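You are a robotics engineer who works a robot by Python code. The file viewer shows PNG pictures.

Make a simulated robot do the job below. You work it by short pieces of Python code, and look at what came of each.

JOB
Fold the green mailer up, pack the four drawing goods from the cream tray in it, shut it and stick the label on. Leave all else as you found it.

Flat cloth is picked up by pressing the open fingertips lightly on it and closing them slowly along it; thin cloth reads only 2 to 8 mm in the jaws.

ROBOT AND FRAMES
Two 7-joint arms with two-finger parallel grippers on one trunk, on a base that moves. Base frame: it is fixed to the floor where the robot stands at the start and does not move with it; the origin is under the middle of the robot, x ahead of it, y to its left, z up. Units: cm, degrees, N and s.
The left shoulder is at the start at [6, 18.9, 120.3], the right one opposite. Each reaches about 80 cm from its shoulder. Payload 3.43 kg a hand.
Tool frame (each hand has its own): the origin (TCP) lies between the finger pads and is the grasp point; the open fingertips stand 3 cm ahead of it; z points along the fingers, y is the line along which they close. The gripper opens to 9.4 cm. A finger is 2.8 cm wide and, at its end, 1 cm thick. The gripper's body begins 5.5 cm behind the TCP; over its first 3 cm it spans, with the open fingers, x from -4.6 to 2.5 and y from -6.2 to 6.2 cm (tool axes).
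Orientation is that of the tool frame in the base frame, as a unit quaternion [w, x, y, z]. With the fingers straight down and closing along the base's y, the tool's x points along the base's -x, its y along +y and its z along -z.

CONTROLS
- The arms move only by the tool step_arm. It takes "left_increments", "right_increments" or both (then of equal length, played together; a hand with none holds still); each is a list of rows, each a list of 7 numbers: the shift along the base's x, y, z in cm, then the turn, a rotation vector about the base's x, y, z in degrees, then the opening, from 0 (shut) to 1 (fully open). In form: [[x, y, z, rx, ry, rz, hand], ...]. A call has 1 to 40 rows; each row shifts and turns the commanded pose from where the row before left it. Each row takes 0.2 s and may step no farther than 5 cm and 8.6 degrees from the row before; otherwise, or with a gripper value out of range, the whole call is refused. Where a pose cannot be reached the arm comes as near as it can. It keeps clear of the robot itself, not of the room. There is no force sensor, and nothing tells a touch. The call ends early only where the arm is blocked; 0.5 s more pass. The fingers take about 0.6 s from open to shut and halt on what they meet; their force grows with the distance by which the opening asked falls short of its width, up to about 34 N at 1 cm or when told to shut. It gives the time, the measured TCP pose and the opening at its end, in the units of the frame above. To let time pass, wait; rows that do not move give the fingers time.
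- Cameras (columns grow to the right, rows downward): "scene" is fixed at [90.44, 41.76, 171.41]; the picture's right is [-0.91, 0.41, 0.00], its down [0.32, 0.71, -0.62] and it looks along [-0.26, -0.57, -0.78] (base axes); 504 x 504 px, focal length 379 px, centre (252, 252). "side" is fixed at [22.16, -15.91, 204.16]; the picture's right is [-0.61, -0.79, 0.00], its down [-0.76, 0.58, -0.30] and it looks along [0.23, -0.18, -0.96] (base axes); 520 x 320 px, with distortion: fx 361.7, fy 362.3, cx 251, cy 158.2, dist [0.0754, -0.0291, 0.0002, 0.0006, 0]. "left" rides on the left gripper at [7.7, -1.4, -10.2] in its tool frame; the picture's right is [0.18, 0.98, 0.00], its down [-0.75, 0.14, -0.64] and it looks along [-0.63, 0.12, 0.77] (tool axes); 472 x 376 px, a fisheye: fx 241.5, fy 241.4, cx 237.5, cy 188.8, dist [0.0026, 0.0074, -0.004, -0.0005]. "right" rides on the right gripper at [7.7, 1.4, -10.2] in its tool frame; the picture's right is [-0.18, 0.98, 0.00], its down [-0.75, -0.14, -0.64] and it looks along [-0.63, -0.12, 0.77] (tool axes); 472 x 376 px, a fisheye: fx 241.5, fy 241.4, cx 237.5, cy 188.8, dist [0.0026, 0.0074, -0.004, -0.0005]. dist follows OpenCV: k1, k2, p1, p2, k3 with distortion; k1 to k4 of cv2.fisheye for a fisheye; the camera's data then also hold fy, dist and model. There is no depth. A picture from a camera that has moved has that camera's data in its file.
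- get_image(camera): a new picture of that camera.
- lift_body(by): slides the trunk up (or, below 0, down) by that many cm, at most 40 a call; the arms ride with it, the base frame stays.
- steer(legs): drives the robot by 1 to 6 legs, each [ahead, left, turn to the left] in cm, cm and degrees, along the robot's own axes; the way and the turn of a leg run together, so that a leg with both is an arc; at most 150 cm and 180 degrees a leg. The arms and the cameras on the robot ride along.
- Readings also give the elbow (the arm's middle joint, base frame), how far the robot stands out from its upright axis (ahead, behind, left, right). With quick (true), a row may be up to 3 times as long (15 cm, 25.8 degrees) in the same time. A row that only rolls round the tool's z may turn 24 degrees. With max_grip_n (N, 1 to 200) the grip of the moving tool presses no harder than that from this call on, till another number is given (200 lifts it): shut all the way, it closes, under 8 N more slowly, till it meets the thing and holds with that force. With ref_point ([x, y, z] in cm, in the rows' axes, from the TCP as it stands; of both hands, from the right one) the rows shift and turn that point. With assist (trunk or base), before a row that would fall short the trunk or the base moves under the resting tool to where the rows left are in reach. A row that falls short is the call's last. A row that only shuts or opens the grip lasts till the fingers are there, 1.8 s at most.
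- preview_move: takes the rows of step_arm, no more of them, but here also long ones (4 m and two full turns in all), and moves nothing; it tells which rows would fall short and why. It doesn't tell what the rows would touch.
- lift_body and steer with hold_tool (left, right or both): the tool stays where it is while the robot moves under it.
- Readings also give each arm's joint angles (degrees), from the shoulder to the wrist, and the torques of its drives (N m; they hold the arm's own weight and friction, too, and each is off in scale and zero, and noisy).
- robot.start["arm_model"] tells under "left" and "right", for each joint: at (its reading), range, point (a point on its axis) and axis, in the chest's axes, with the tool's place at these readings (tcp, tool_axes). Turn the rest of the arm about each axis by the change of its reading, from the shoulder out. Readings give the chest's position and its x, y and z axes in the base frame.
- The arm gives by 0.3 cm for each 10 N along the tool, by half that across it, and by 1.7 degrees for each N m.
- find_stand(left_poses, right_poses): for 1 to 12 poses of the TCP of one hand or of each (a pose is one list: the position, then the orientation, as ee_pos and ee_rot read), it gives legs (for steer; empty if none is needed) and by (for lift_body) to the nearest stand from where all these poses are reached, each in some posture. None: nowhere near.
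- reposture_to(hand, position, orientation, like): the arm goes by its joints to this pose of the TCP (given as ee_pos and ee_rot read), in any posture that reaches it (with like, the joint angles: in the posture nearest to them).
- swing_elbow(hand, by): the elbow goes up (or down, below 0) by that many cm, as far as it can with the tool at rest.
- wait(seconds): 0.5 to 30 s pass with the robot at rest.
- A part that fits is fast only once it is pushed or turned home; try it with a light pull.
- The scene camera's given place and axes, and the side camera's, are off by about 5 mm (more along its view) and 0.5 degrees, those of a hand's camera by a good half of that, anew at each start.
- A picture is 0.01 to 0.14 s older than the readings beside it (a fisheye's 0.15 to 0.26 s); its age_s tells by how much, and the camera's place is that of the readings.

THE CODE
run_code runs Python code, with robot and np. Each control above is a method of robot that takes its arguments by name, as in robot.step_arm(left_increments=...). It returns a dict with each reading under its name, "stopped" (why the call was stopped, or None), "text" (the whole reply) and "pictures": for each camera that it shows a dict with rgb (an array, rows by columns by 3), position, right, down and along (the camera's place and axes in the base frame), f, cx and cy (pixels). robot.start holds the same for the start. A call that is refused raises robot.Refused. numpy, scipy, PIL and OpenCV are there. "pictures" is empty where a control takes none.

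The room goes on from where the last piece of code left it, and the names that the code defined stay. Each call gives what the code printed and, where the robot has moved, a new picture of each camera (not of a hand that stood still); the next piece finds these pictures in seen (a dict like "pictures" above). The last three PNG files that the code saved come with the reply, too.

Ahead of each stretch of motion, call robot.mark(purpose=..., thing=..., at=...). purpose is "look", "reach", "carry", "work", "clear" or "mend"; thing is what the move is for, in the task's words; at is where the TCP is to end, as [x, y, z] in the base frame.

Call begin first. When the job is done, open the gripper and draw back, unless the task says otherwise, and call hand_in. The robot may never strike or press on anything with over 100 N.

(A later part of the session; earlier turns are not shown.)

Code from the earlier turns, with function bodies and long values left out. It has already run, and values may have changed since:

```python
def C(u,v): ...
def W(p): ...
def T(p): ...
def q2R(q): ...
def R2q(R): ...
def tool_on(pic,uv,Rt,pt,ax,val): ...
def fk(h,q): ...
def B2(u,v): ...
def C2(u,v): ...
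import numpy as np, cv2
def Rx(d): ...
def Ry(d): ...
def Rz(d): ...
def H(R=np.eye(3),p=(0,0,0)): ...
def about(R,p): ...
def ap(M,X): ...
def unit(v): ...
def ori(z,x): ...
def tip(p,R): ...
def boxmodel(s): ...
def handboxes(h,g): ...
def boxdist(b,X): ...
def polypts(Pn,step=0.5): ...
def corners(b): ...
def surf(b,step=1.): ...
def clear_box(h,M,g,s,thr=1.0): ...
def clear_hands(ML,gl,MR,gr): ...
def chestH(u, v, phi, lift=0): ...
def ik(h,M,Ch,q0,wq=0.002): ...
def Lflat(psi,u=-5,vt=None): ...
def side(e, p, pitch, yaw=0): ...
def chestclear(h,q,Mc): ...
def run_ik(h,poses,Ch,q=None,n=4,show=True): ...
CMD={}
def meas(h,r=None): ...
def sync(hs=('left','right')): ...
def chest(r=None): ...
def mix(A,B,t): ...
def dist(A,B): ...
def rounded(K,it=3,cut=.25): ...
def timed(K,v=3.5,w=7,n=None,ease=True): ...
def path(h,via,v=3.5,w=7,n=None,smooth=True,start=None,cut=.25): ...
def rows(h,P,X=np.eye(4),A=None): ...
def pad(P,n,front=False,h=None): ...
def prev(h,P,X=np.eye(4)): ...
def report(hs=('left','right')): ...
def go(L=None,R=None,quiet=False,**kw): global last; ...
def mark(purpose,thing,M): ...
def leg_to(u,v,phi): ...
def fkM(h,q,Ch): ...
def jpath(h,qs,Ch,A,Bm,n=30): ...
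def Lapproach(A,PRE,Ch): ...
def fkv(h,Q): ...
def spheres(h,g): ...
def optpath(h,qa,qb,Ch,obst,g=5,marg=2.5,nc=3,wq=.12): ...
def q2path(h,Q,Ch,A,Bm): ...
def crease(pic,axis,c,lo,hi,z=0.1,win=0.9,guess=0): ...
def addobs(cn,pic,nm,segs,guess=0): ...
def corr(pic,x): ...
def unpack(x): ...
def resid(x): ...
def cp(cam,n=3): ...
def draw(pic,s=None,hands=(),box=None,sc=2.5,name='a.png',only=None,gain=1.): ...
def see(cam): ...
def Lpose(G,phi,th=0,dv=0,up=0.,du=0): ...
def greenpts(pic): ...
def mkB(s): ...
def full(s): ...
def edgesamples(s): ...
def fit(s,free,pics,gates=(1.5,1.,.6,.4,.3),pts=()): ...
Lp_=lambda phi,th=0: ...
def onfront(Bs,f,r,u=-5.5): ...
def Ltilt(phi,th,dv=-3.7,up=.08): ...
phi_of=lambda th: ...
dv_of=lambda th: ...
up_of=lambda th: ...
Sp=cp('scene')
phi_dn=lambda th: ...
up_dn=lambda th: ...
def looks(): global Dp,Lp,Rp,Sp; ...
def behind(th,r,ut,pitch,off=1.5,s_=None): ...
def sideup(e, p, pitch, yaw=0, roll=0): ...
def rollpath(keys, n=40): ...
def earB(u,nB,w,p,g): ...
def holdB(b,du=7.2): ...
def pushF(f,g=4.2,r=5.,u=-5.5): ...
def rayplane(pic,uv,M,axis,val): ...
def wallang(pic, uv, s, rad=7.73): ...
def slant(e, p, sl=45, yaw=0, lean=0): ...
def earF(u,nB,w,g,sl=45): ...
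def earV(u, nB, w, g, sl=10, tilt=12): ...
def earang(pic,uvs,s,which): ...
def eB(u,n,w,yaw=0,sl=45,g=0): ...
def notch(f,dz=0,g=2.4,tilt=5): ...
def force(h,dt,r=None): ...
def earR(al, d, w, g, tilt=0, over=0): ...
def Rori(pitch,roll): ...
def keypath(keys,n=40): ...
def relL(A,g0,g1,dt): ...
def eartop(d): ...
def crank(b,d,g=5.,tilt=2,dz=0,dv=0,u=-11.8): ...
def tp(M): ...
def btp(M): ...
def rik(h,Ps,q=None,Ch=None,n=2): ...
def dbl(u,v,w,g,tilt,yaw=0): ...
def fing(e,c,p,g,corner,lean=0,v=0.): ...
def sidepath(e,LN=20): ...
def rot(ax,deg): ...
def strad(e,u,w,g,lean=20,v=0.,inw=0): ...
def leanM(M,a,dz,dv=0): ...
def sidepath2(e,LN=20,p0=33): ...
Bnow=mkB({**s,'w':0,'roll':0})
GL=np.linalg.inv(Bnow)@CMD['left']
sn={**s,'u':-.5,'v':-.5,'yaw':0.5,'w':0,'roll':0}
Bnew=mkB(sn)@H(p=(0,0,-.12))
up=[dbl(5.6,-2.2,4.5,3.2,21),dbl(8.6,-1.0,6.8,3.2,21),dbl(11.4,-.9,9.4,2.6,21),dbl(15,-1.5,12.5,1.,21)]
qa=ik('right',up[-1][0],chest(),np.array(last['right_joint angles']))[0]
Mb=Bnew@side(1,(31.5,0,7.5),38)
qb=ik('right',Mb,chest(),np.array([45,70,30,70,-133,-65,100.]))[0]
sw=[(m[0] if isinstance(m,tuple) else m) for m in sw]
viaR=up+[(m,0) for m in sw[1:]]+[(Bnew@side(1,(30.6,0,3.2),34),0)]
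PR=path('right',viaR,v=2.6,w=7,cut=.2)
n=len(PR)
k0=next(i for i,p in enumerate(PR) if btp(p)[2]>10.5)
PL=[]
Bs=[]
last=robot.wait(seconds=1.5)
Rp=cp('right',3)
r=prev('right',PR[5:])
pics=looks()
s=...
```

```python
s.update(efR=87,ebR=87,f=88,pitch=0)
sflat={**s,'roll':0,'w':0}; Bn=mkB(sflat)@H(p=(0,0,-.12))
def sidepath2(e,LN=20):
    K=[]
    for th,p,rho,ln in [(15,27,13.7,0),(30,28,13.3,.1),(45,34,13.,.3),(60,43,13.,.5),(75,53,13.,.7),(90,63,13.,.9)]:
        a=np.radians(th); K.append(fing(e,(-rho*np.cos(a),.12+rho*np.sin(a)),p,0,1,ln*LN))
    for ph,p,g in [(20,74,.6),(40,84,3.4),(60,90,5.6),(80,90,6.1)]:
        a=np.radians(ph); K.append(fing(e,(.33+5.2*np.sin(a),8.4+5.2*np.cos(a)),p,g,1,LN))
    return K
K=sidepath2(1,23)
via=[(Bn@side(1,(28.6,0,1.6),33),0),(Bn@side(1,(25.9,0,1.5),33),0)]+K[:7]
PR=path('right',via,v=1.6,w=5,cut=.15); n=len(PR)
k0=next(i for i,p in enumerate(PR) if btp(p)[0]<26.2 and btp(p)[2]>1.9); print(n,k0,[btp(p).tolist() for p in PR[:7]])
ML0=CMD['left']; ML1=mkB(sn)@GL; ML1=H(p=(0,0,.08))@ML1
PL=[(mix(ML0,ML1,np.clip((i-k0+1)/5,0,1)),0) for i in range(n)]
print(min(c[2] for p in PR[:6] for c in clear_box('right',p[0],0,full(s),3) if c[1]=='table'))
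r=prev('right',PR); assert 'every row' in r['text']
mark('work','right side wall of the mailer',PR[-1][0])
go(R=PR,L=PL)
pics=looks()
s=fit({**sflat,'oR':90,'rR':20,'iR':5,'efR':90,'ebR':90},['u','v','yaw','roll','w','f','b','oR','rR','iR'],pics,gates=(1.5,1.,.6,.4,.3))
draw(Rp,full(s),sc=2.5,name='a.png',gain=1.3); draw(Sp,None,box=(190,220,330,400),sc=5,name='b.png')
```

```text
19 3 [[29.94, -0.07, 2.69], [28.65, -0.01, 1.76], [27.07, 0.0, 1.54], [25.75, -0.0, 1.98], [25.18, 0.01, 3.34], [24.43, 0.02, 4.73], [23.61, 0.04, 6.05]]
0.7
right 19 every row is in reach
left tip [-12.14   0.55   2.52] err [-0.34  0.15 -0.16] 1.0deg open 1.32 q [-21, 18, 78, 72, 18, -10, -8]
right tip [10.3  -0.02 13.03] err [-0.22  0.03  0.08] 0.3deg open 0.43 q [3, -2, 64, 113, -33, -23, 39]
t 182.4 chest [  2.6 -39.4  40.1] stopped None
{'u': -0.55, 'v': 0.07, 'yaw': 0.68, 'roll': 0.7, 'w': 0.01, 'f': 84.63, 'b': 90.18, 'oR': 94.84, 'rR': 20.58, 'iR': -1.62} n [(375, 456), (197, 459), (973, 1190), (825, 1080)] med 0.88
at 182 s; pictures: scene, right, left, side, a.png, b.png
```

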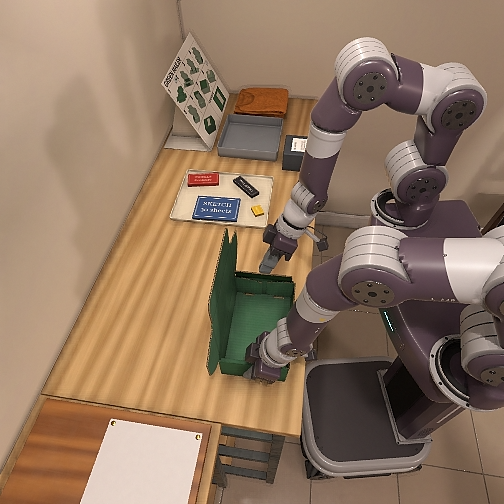

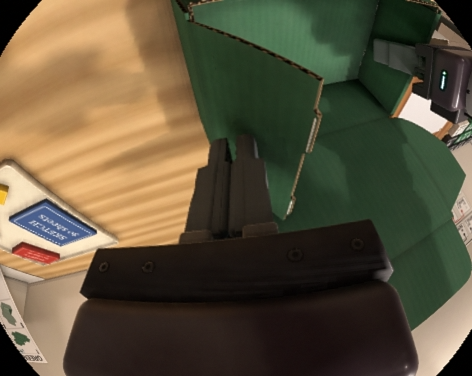

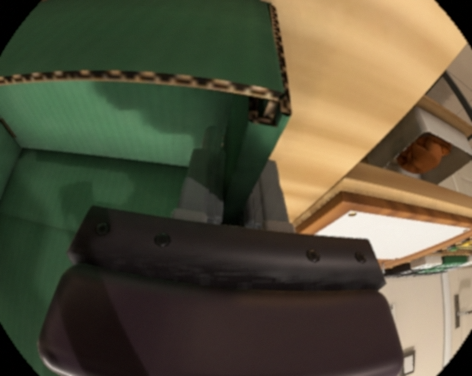

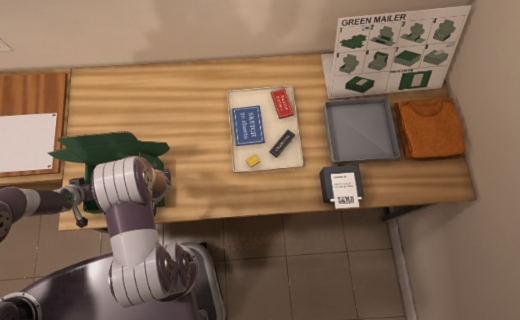

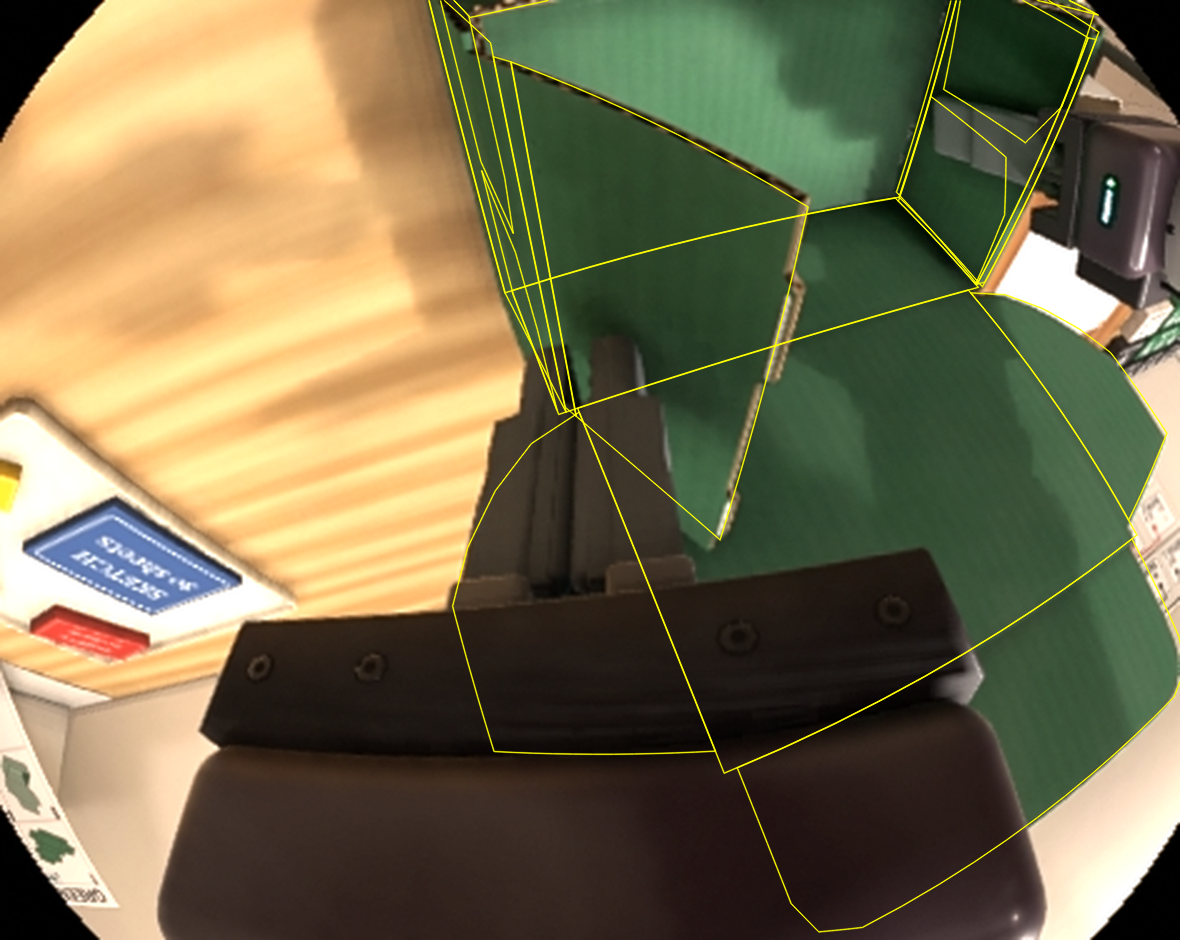

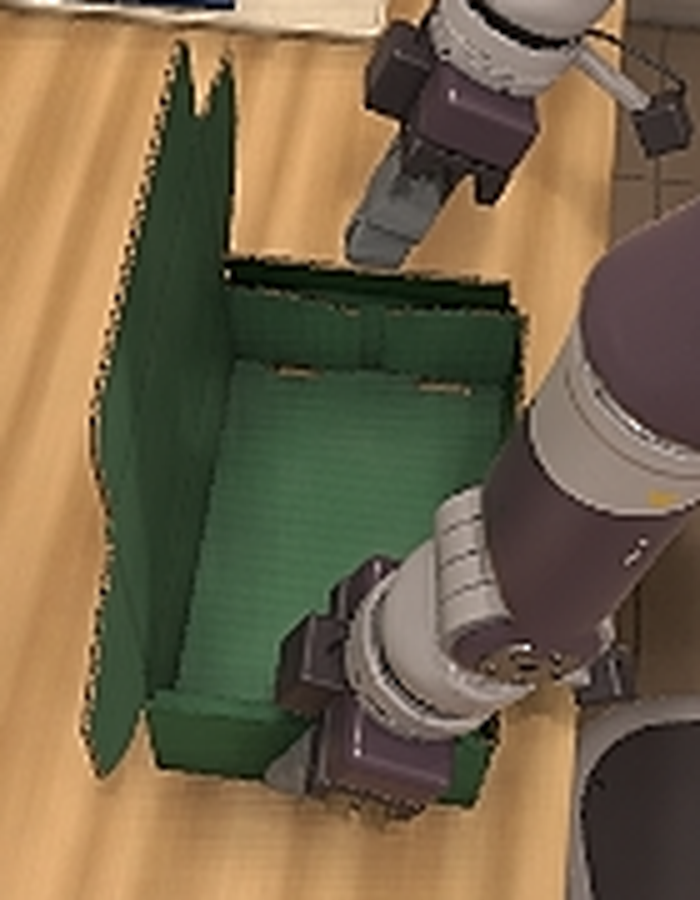

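```python
s.update(u=-.45,v=-.1,yaw=.5,roll=0,w=0); Bn=mkB(s)@H(p=(0,0,-.12))
K=sidepath2(1,25)
P1=path('right',K[7:10]+[strad(1,10.5,7.5,6.1,25)],v=1.0,w=4,cut=.15)
r=prev('right',P1); assert 'every row' in r['text']
go(R=P1)
pics=looks()
s2=fit({**s,'oR':92,'rR':80,'iR':20},['u','v','yaw','f','b','oR','rR','iR'],pics,gates=(1.5,1.,.6,.4,.3))
draw(Rp,None,sc=2.5,name='a.png',gain=1.5); draw(Sp,None,box=(190,220,330,400),sc=5,name='b.png')
```

```text
right 9 every row is in reach
right tip [9.83 0.02 7.43] err [-0.21  0.02 -0.08] 0.5deg open 6.1 q [-15, 6, 73, 100, 27, -24, -1]
t 184.7 chest [  2.7 -39.3  40.2] stopped None
{'u': -0.59, 'v': 0.02, 'yaw': 1.55, 'f': 84.39, 'b': 90.2, 'oR': 86.52, 'rR': 150.64, 'iR': -44.55} n [(319, 383), (181, 460), (940, 1322), (895, 1157)] med 0.88
at 185 s; pictures: scene, right, side, a.png, b.png
```

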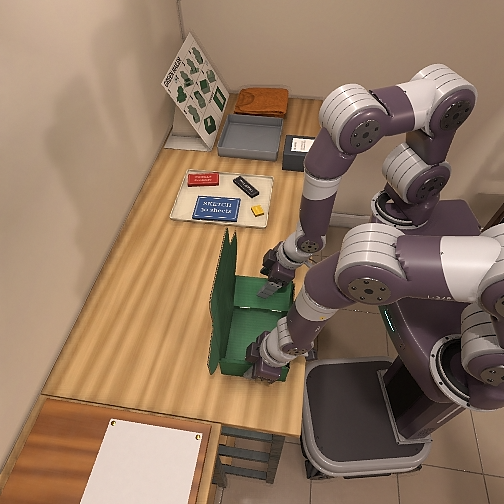

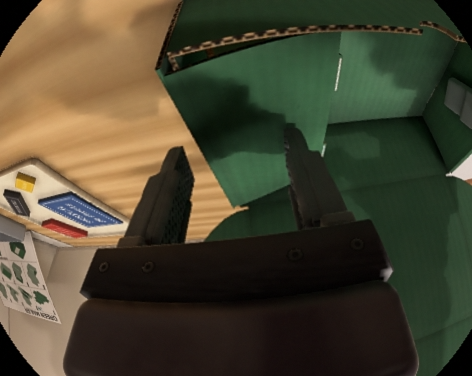

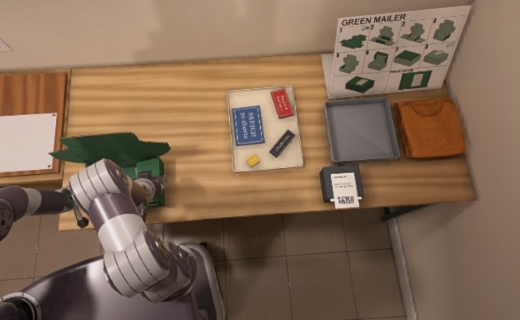

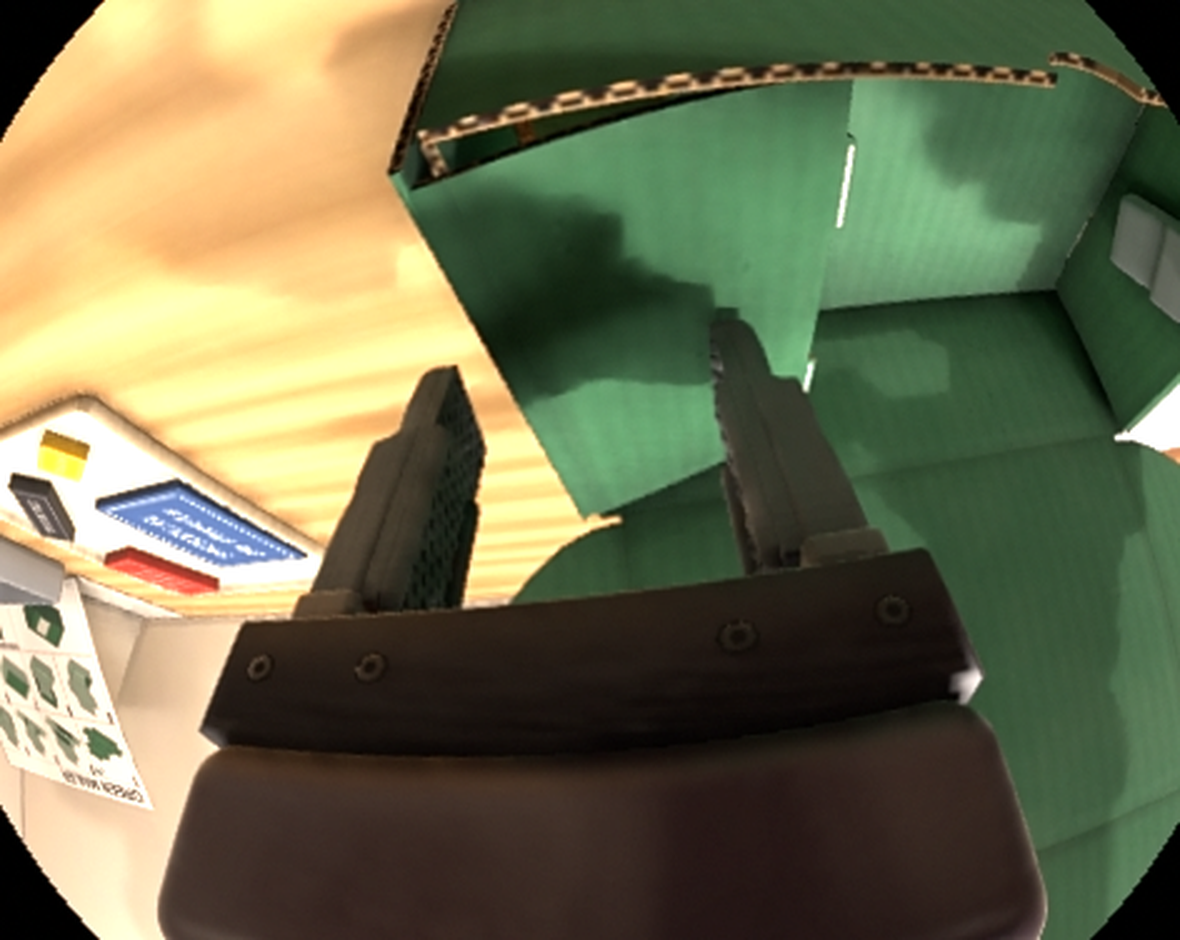

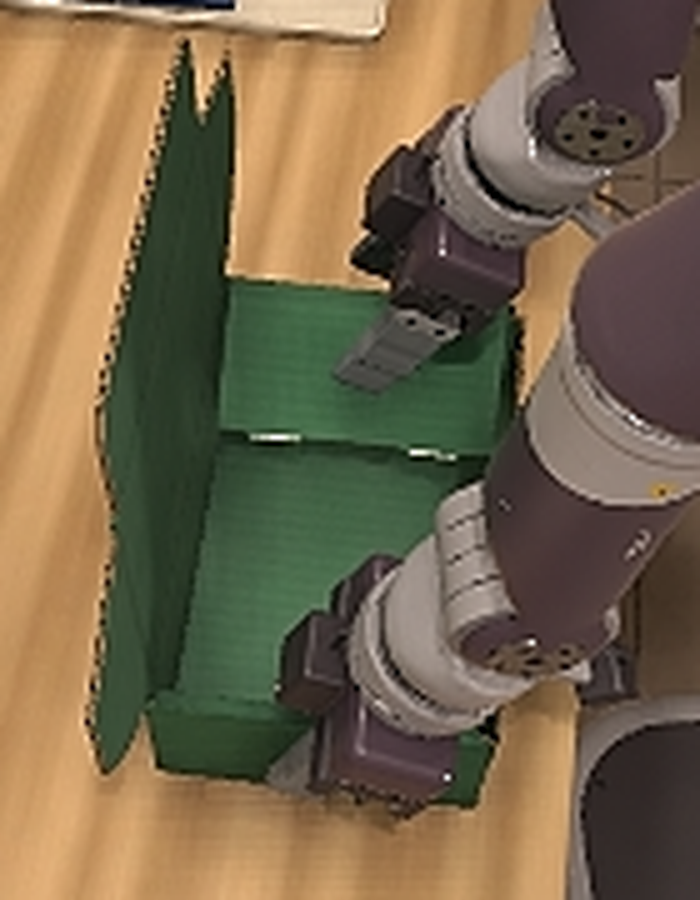

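```python
s.update(u=-.55,v=-.0,yaw=1.2); Bn=mkB(s)@H(p=(0,0,-.12)); print(btp(meas('right')))
tq0=np.array(last['right_joint torques'])
ks=[(10.55,6.7,6.1),(10.6,5.9,5.4),(10.6,5.1,5.4),(10.7,4.4,4.7),(10.75,3.7,4.7),(10.8,3.0,4.7),(10.85,2.5,4.2),(10.9,2.15,4.2)]
P2=[strad(1,u,w,g,25,v=.1*i) for i,(u,w,g) in enumerate(ks)]
r=prev('right',P2); assert 'every row' in r['text']
go(R=P2)
print(force('right',np.array(last['right_joint torques'])-tq0))
pics=looks()
s2=fit({**s,'oR':90,'rR':90,'iR':65},['u','v','yaw','f','b','oR','rR','iR'],pics,gates=(1.5,1.,.6,.4,.3))
draw(Rp,None,box=(110,0,400,260),sc=4,name='a.png',gain=2); draw(Sp,None,box=(190,220,330,400),sc=5,name='b.png')
```

```text
[10.38 -0.19  7.43]
right 8 every row is in reach
right tip [10.01  0.89  1.96] err [-0.32 -0.04 -0.19] 0.3deg open 4.26 q [-13, 18, 77, 88, 21, -27, 3]
t 186.7 chest [  2.7 -39.3  40.2] stopped None
[ 0.8 -1.3  5. ]
{'u': -0.52, 'v': -0.12, 'yaw': 1.65, 'f': 86.21, 'b': 89.72, 'oR': 88.28, 'rR': 93.34, 'iR': 59.13} n [(306, 376), (195, 460), (1174, 1573), (810, 1042)] med 0.77
at 187 s; pictures: scene, right, side, a.png, b.png
```

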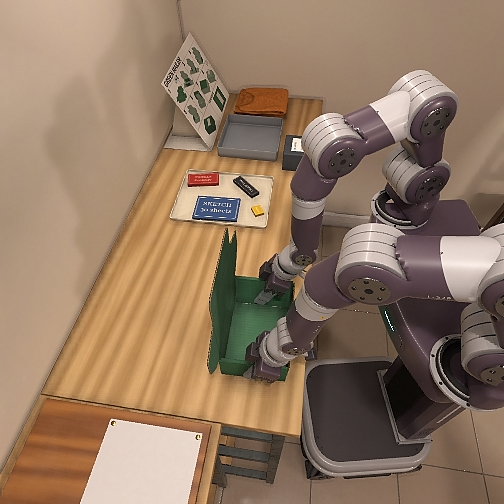

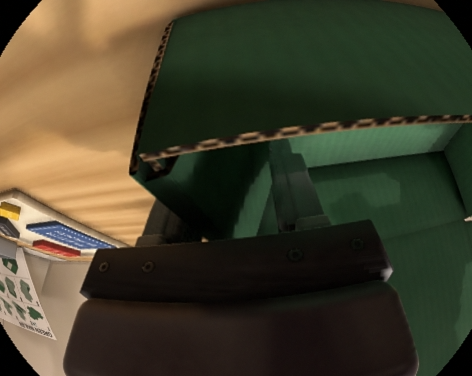

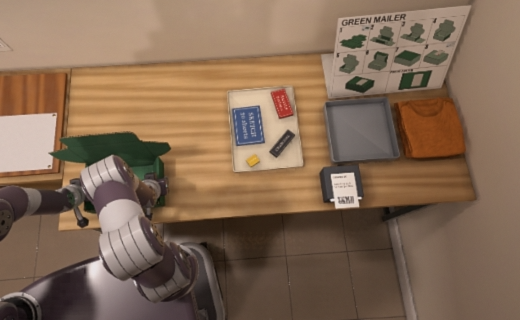

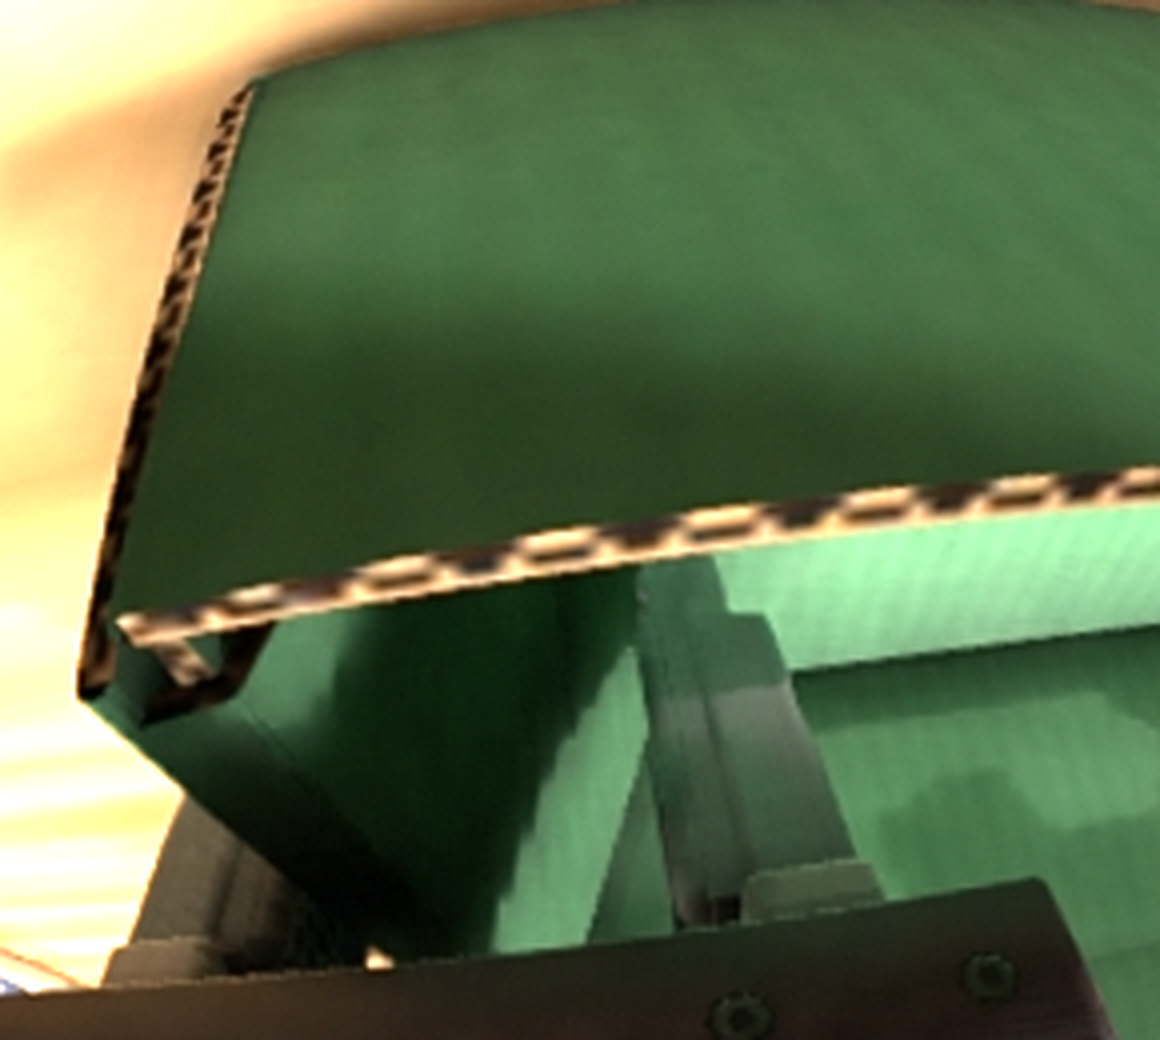

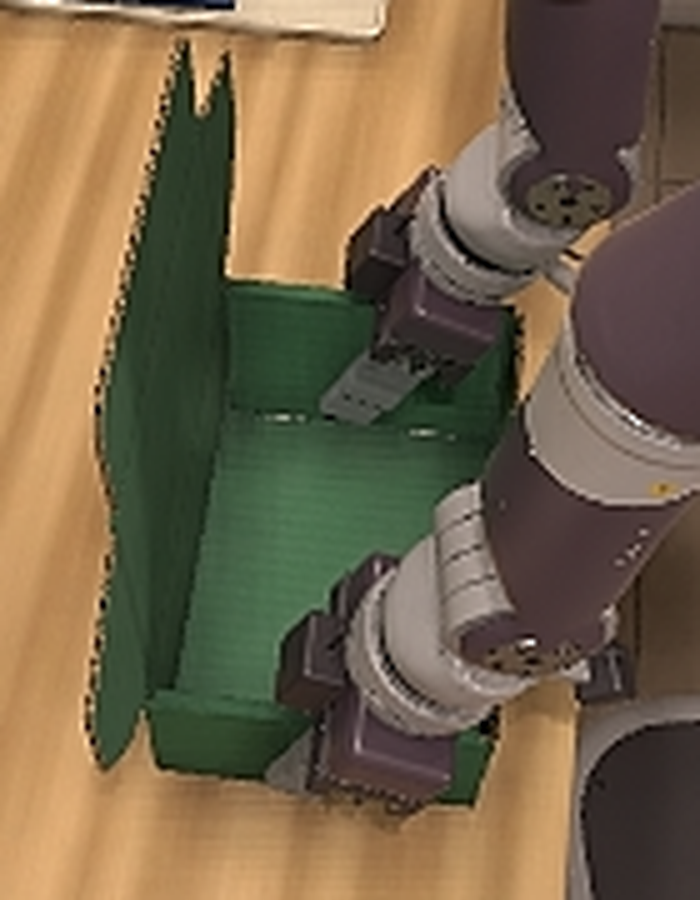

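```python
P2=[strad(1,11.1,2.1,3.2,25,.7,inw=-.7),strad(1,11.35,2.1,2.2,25,.7,inw=-1.5),strad(1,11.5,2.1,0,25,.7,inw=-2),strad(1,11.5,2.1,0,25,.7,inw=-2),strad(1,11.5,2.1,0,25,.7,inw=-2)]
print((np.linalg.inv(Bn)@P2[-1][0])[:3,2].round(3))
PL=[(CMD['left'],3.2/9.4)]*len(P2)
go(R=P2,L=PL)
print(force('right',np.array(last['right_joint torques'])-tq0),(np.linalg.inv(Bn)@meas('right'))[:3,2].round(3))
pics=looks()
s2=fit({**s,'oR':91,'rR':80,'iR':97},['u','v','yaw','roll','f','b','oR','rR','iR'],pics,gates=(1.5,1.,.6,.4,.3))
draw(Rp,None,box=(150,100,310,245),sc=6,name='a.png',gain=2.6); Sp=cp('scene',8); draw(Sp,None,box=(225,270,300,320),sc=13,name='b.png',gain=1.4)
```

```text
[ 0.032  0.423 -0.906]
left tip [-12.06   0.55   2.38] err [-0.23  0.18 -0.29] 0.4deg open 3.22 q [-22, 20, 76, 73, 22, -11, -11]
right tip [10.54  0.98  2.08] err [-0.34  0.04 -0.02] 1.0deg open 1.3 q [-13, 18, 77, 88, 23, -28, 0]
t 188.8 chest [  2.7 -39.3  40.2] stopped None
[ 2.  -0.1  2.2] [ 0.015  0.424 -0.905]
{'u': -0.64, 'v': -0.1, 'yaw': 0.99, 'roll': 0.62, 'f': 85.67, 'b': 89.76, 'oR': 91.36, 'rR': 58.13, 'iR': 118.6} n [(304, 381), (185, 457), (1142, 1464), (929, 1190)] med 0.86
at 189 s; pictures: scene, right, left, side, a.png, b.png
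```

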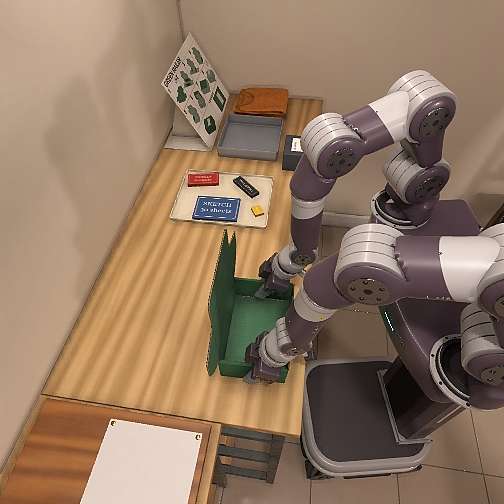

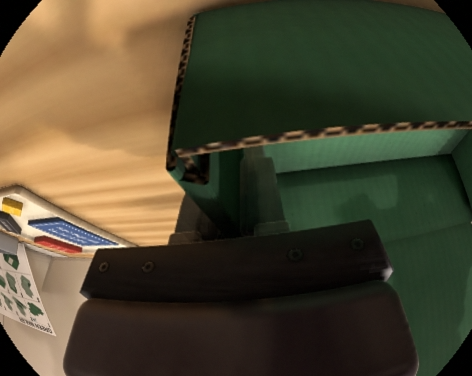

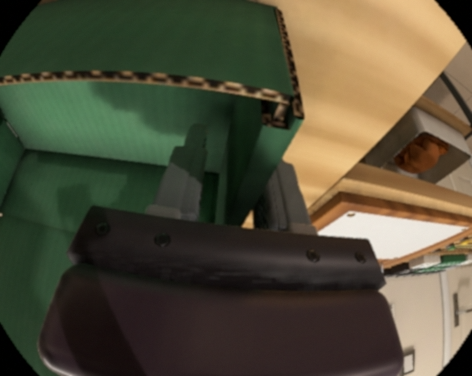

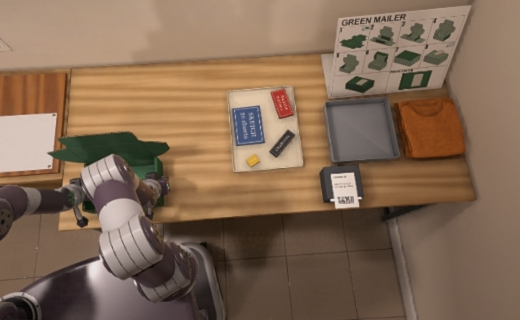

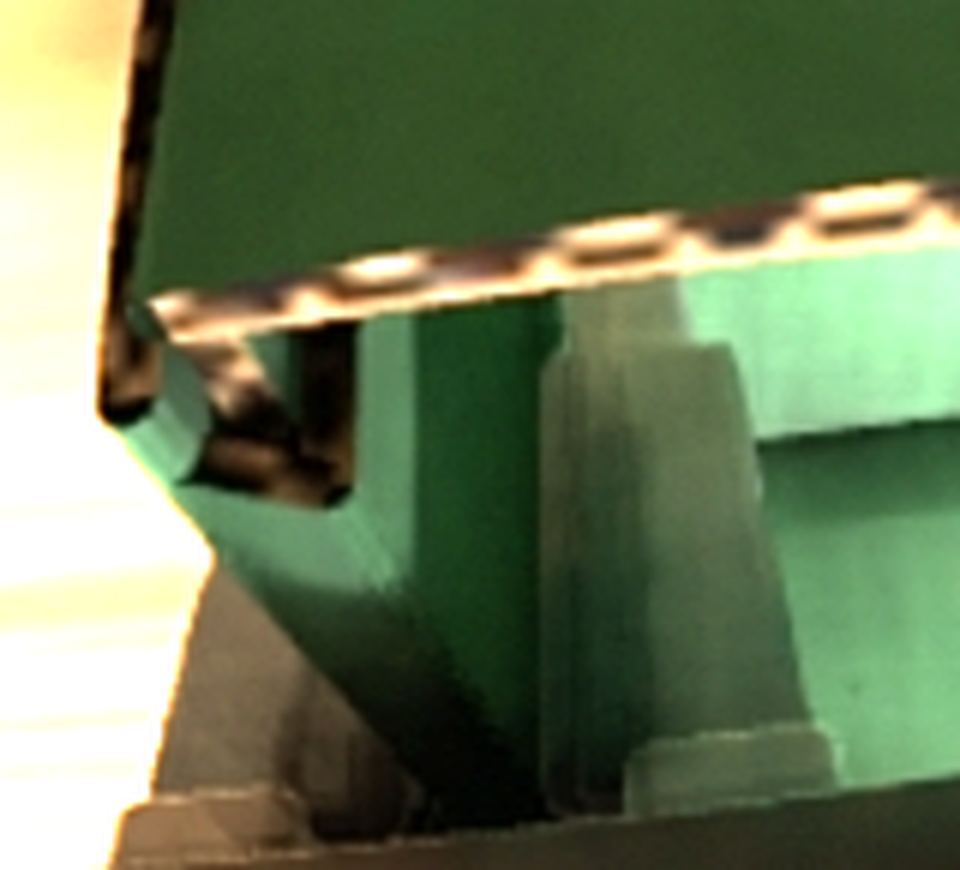

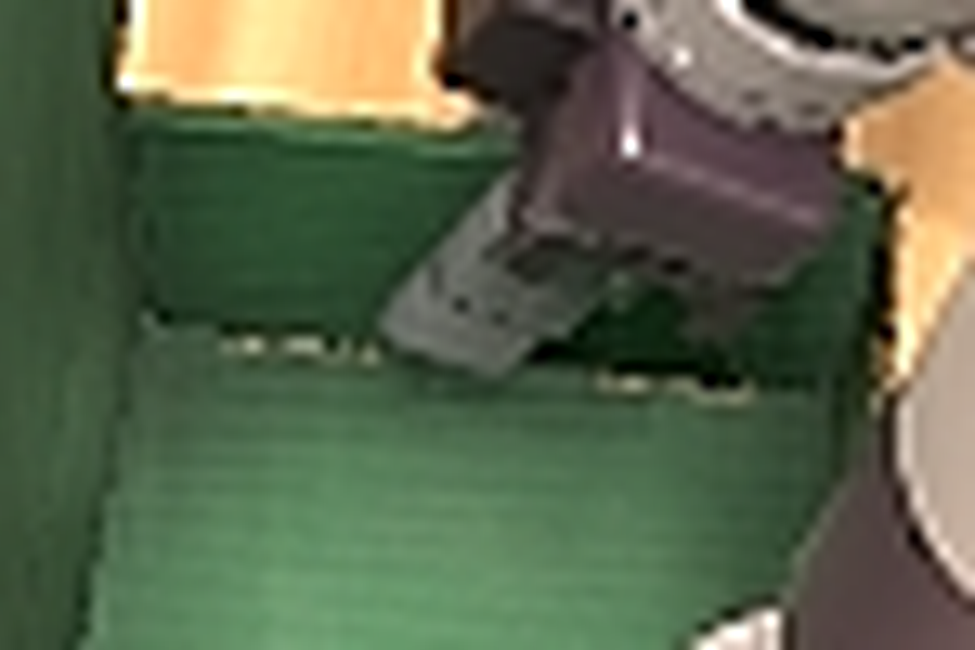

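```python
go(R=[strad(1,11.58,1.95,0,25.3,.7,inw=-3.2),strad(1,11.63,1.7,0,25.6,.7,inw=-4.2),strad(1,11.63,1.55,0,26,.7,inw=-4.2)],quiet=True)
go(R=[strad(1,11.63,w,0,26,.7,inw=-4.2) for w in (1.45,1.3,1.15,1.0,.9,.9)],max_grip_n=12)
print(force('right',np.array(last['right_joint torques'])-tq0),(np.linalg.inv(Bn)@meas('right'))[:3,2].round(3))
Rp=cp('right',5)
draw(Rp,None,box=(150,100,310,245),sc=6,name='a.png',gain=2.6); Sp=cp('scene',8); draw(Sp,None,box=(225,270,300,320),sc=13,name='b.png',gain=1.4)
```

```text
right tip [10.88  0.84  1.55] err [-0.13 -0.1   0.66] 1.1deg open 1.52 q [-14, 21, 75, 87, 28, -29, -3]
t 191.0 chest [  2.5 -39.4  40.2] stopped None
[ -1.5  -4.2 -15. ] [ 0.049  0.436 -0.899]
at 191 s; pictures: scene, right, side, a.png, b.png
```

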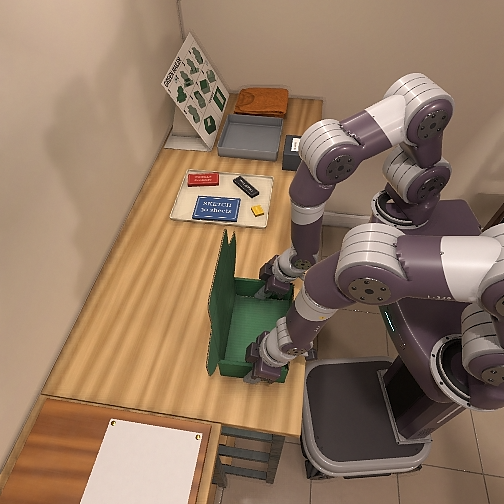

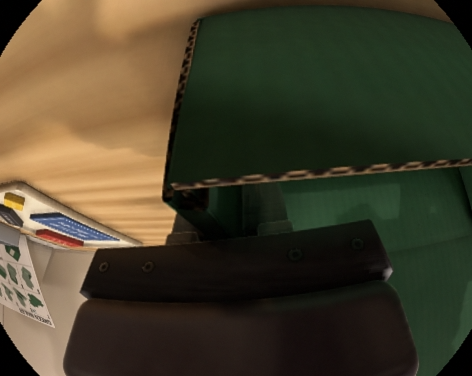

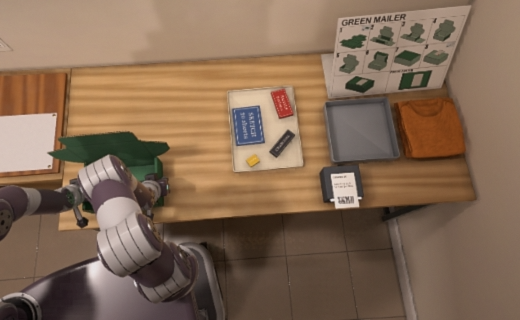

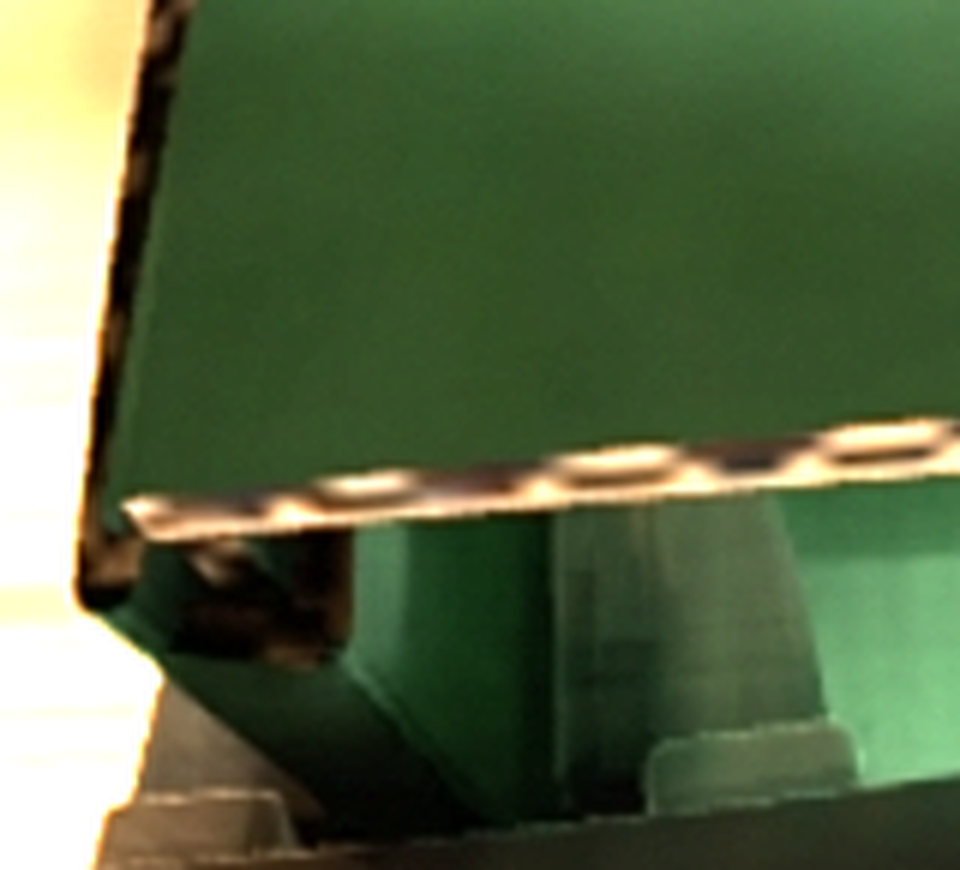

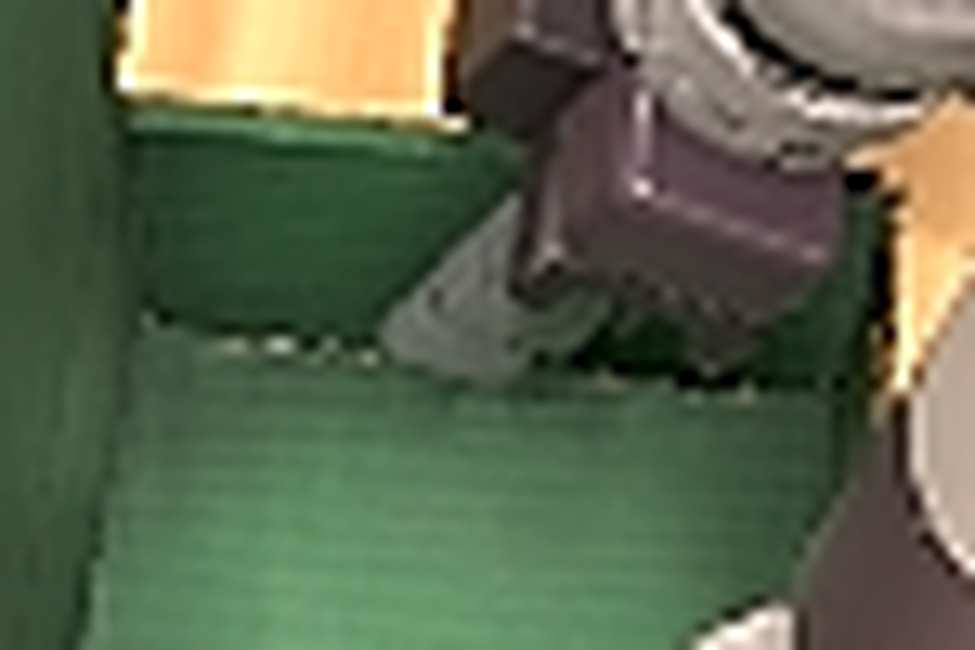

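```python
Mp=strad(1,11.63,.78,0,26,.7,inw=-4.2)[0]
go(R=[(Mp,0),(Mp,0)],quiet=True)
M1=strad(1,11.5,3.2,3.2,24,.7,inw=-1)[0]
mark('work','right side wall (check that the tabs hold)',M1)
go(R=[(Mp,3.2/9.4)]*2+[(mix(Mp,M1,t),3.2/9.4) for t in (.25,.6,1)],max_grip_n=200)
pics=looks()
s=fit({**s,'oR':89,'rR':90,'iR':90},['u','v','yaw','f','b','l','oR','oL'],pics,gates=(1.5,1.,.6,.4,.3))
Rp=cp('right',5)
draw(Rp,None,box=(110,0,360,245),sc=4,name='a.png',gain=2.4); Sp=cp('scene',8); draw(Sp,None,box=(200,260,310,390),sc=8,name='b.png',gain=1.4)
```

```text
right tip [10.77  0.96  3.13] err [-0.16  0.   -0.08] 0.3deg open 3.21 q [-12, 16, 75, 91, 23, -26, -1]
t 194.0 chest [  2.5 -39.4  40.2] stopped None
{'u': -0.59, 'v': 0.01, 'yaw': 0.93, 'f': 86.48, 'b': 86.46, 'l': 4.59, 'oR': 90.62, 'oL': 88.95} n [(322, 387), (213, 454), (961, 1290), (916, 1173)] med 1.01
at 194 s; pictures: scene, right, side, a.png, b.png
```

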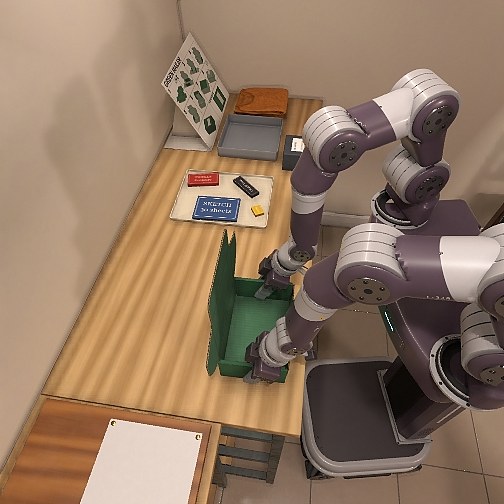

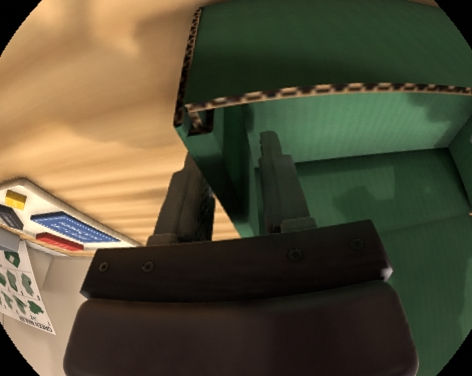

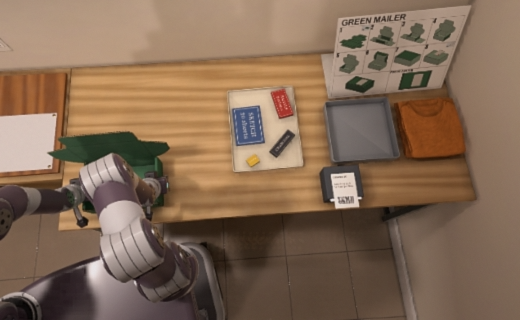

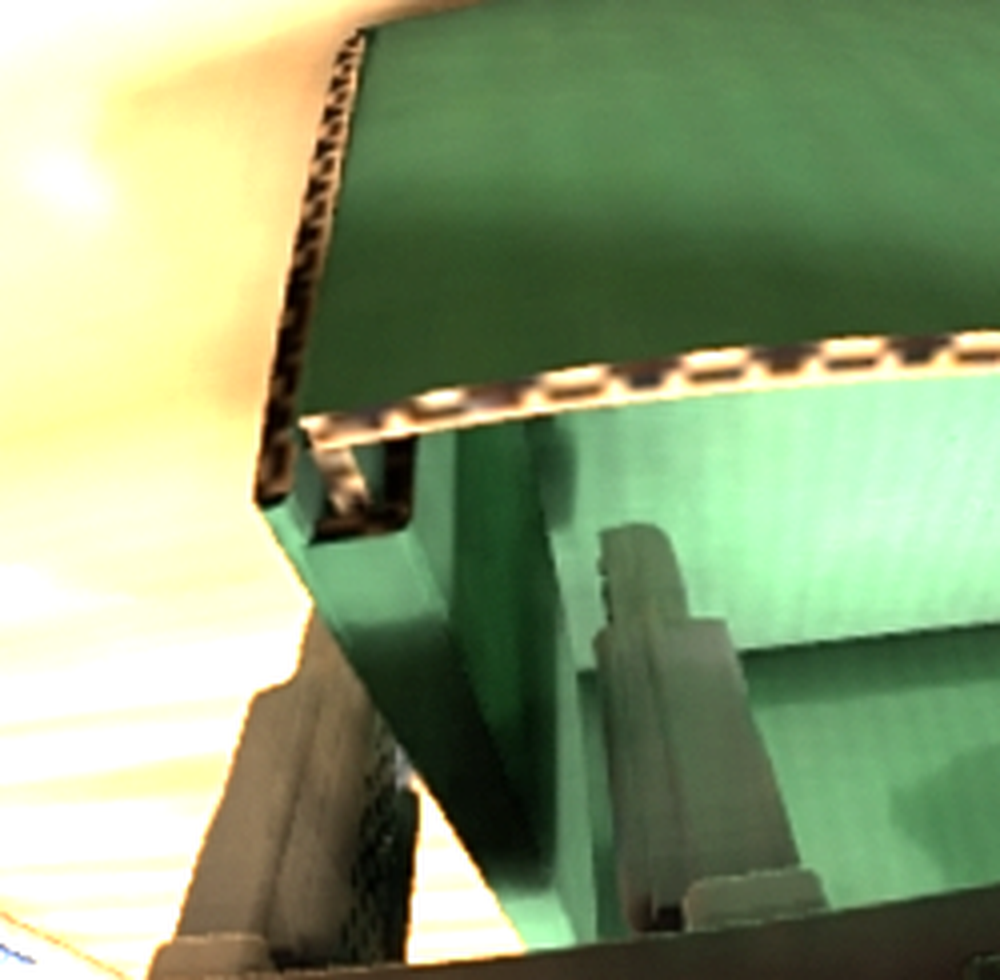

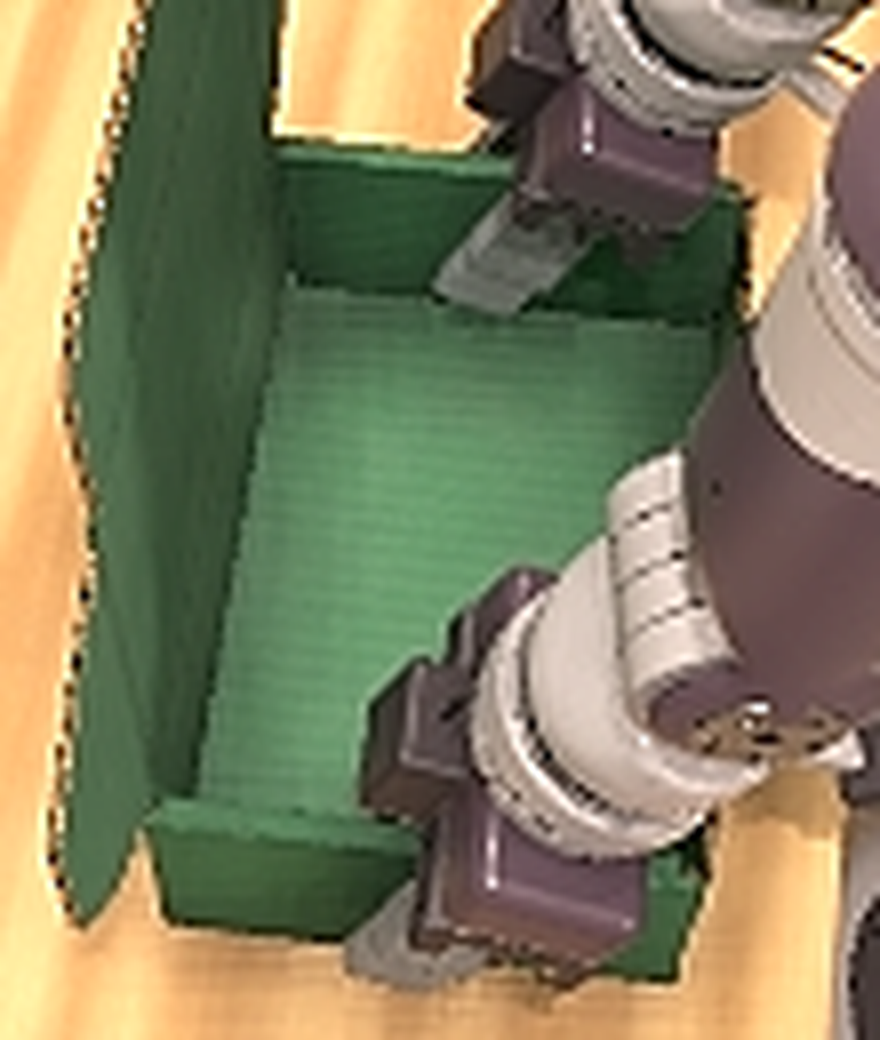

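```python
s.update(b=89.5,l=0.5,oR=90,rR=90,iR=90,oL=90,rL=90,iL=90,efR=90,ebR=90)
s=fit(s,['u','v','yaw','f'],pics,gates=(.8,.5,.4,.3))
Bn=mkB(s)@H(p=(0,0,-.12)); print(btp(meas('right')),btp(CMD['right']),btp(meas('left')))
MR=strad(1,11.6,3.2,0,24,.8,inw=-.3)[0]; GRb=np.linalg.inv(mkB(s))@MR
sn={**s,'u':17.5,'v':16.,'yaw':10.}
ML=CMD['left']; zl=ML[:3,2]
viaL=[(H(p=-zl*5)@ML,3.2/9.4),(H(p=-zl*10+[0,0,1])@ML,3.2/9.4),(H(p=np.array([-7,-9,13.]))@ML,3.2/9.4)]
PL=list(path('left',viaL,v=2.2,cut=.25)); k0=next(i for i,p in enumerate(PL) if tp(p)[2]>9.6)+1
print(len(PL),k0)
PR=[(MR,1.9/9.4),(MR,0)]+[(MR,0)]*max(1,k0-2)
N=14
for i in range(1,N+1):
    t=i/N; e=t*t*(3-2*t); sx={**s,**{k:s[k]+(sn[k]-s[k])*e for k in('u','v','yaw')}}; sx['w']=.7*min(1,4*t,4*(1-t))+.03
    PR.append((mkB(sx)@GRb,0))
PL+= [PL[-1]]*(len(PR)-len(PL))
r_=rik('right',PR[k0::3]); r_=rik('left',PL[:10:2])
r=prev('right',PR); r=prev('left',PL)
```

```text
{'u': -0.67, 'v': 0.02, 'yaw': 0.88, 'f': 86.36} n [(317, 387), (182, 454), (962, 1290), (911, 1173)] med 1.08
[11.46  0.76  3.13] [11.62  0.74  3.2 ] [-11.35   0.58   2.5 ]
10 4
   right 0 0.0 6.2 [-10, 36, 45, 111, 15, -36, 7]
   right 1 0.0 8.7 [0, 36, 43, 109, 7, -32, 2]
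   right 2 0.0 13.4 [13, 40, 38, 102, -6, -23, -1]
   right 3 0.0 18.5 [22, 49, 26, 95, -29, -15, 11]
   right 4 0.0 21.1 [26, 60, 11, 94, -53, -12, 30]
   left 0 0.0 10.1 [-23, 43, 32, 108, 11, -25, 1]
   left 1 0.0 8.8 [-23, 35, 31, 116, 12, -23, 0]
   left 2 0.0 8.4 [-23, 26, 30, 123, 14, -21, -1]
   left 3 0.0 7.6 [-18, 20, 30, 130, 8, -22, -1]
   left 4 0.0 6.5 [-10, 15, 31, 136, 0, -23, -1]
right 18 every row is in reach
left 18 every row is in reach
at 194 s; pictures: scene, side
```

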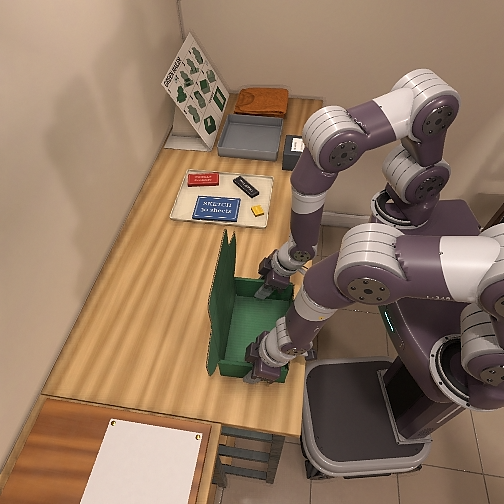

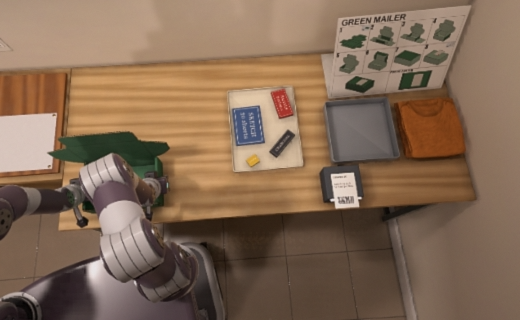

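```python
mark('carry','green mailer',PR[-1][0])
go(R=PR,L=PL)
M=CMD['right']; z=M[:3,2]
P=[(M,3.4/9.4)]+list(path('right',[(H(p=-z*4)@M,3.6/9.4),(H(p=-z*8+[0,0,1])@M,5/9.4),(H(p=np.array([0,-9,11.5]))@M,7/9.4)],v=2.5,start=(M,3.4/9.4)))
mark('clear','green mailer',P[-1][0])
go(R=P)
pics=looks()
s=fit(sn,['u','v','yaw','f','b','l'],pics,gates=(1.5,1.,.6,.4,.3))
print(leg_to(30,-34,9))
draw(Sp,full(s),box=(130,160,330,340),sc=5,name='a.png')
```

```text
left tip [-19.21  -8.42  15.42] err [-0.37  0.21 -0.25] 0.4deg open 3.22 q [-6, -16, 66, 115, -13, -8, 8]
right tip [28.68 18.71  3.23] err [-0.1  -0.09 -0.  ] 0.3deg open 1.33 q [27, 54, 23, 86, -62, -11, 39]
t 198.0 chest [  2.7 -39.3  40.1] stopped None
right tip [28.61  9.79 14.67] err [-0.18 -0.01 -0.06] 0.2deg open 7.03 q [31, 24, 28, 112, -60, -13, 33]
t 200.5 chest [  2.6 -39.3  40. ] stopped None
{'u': 17.62, 'v': 16.12, 'yaw': 9.93, 'f': 84.1, 'b': 85.79, 'l': 5.95} n [(328, 403), (179, 411), (1159, 1533), (321, 582)] med 0.83
[0.6360716639251991, -28.139753464128972, -2.5000000000000036]
at 200 s; pictures: scene, right, left, side, a.png
```

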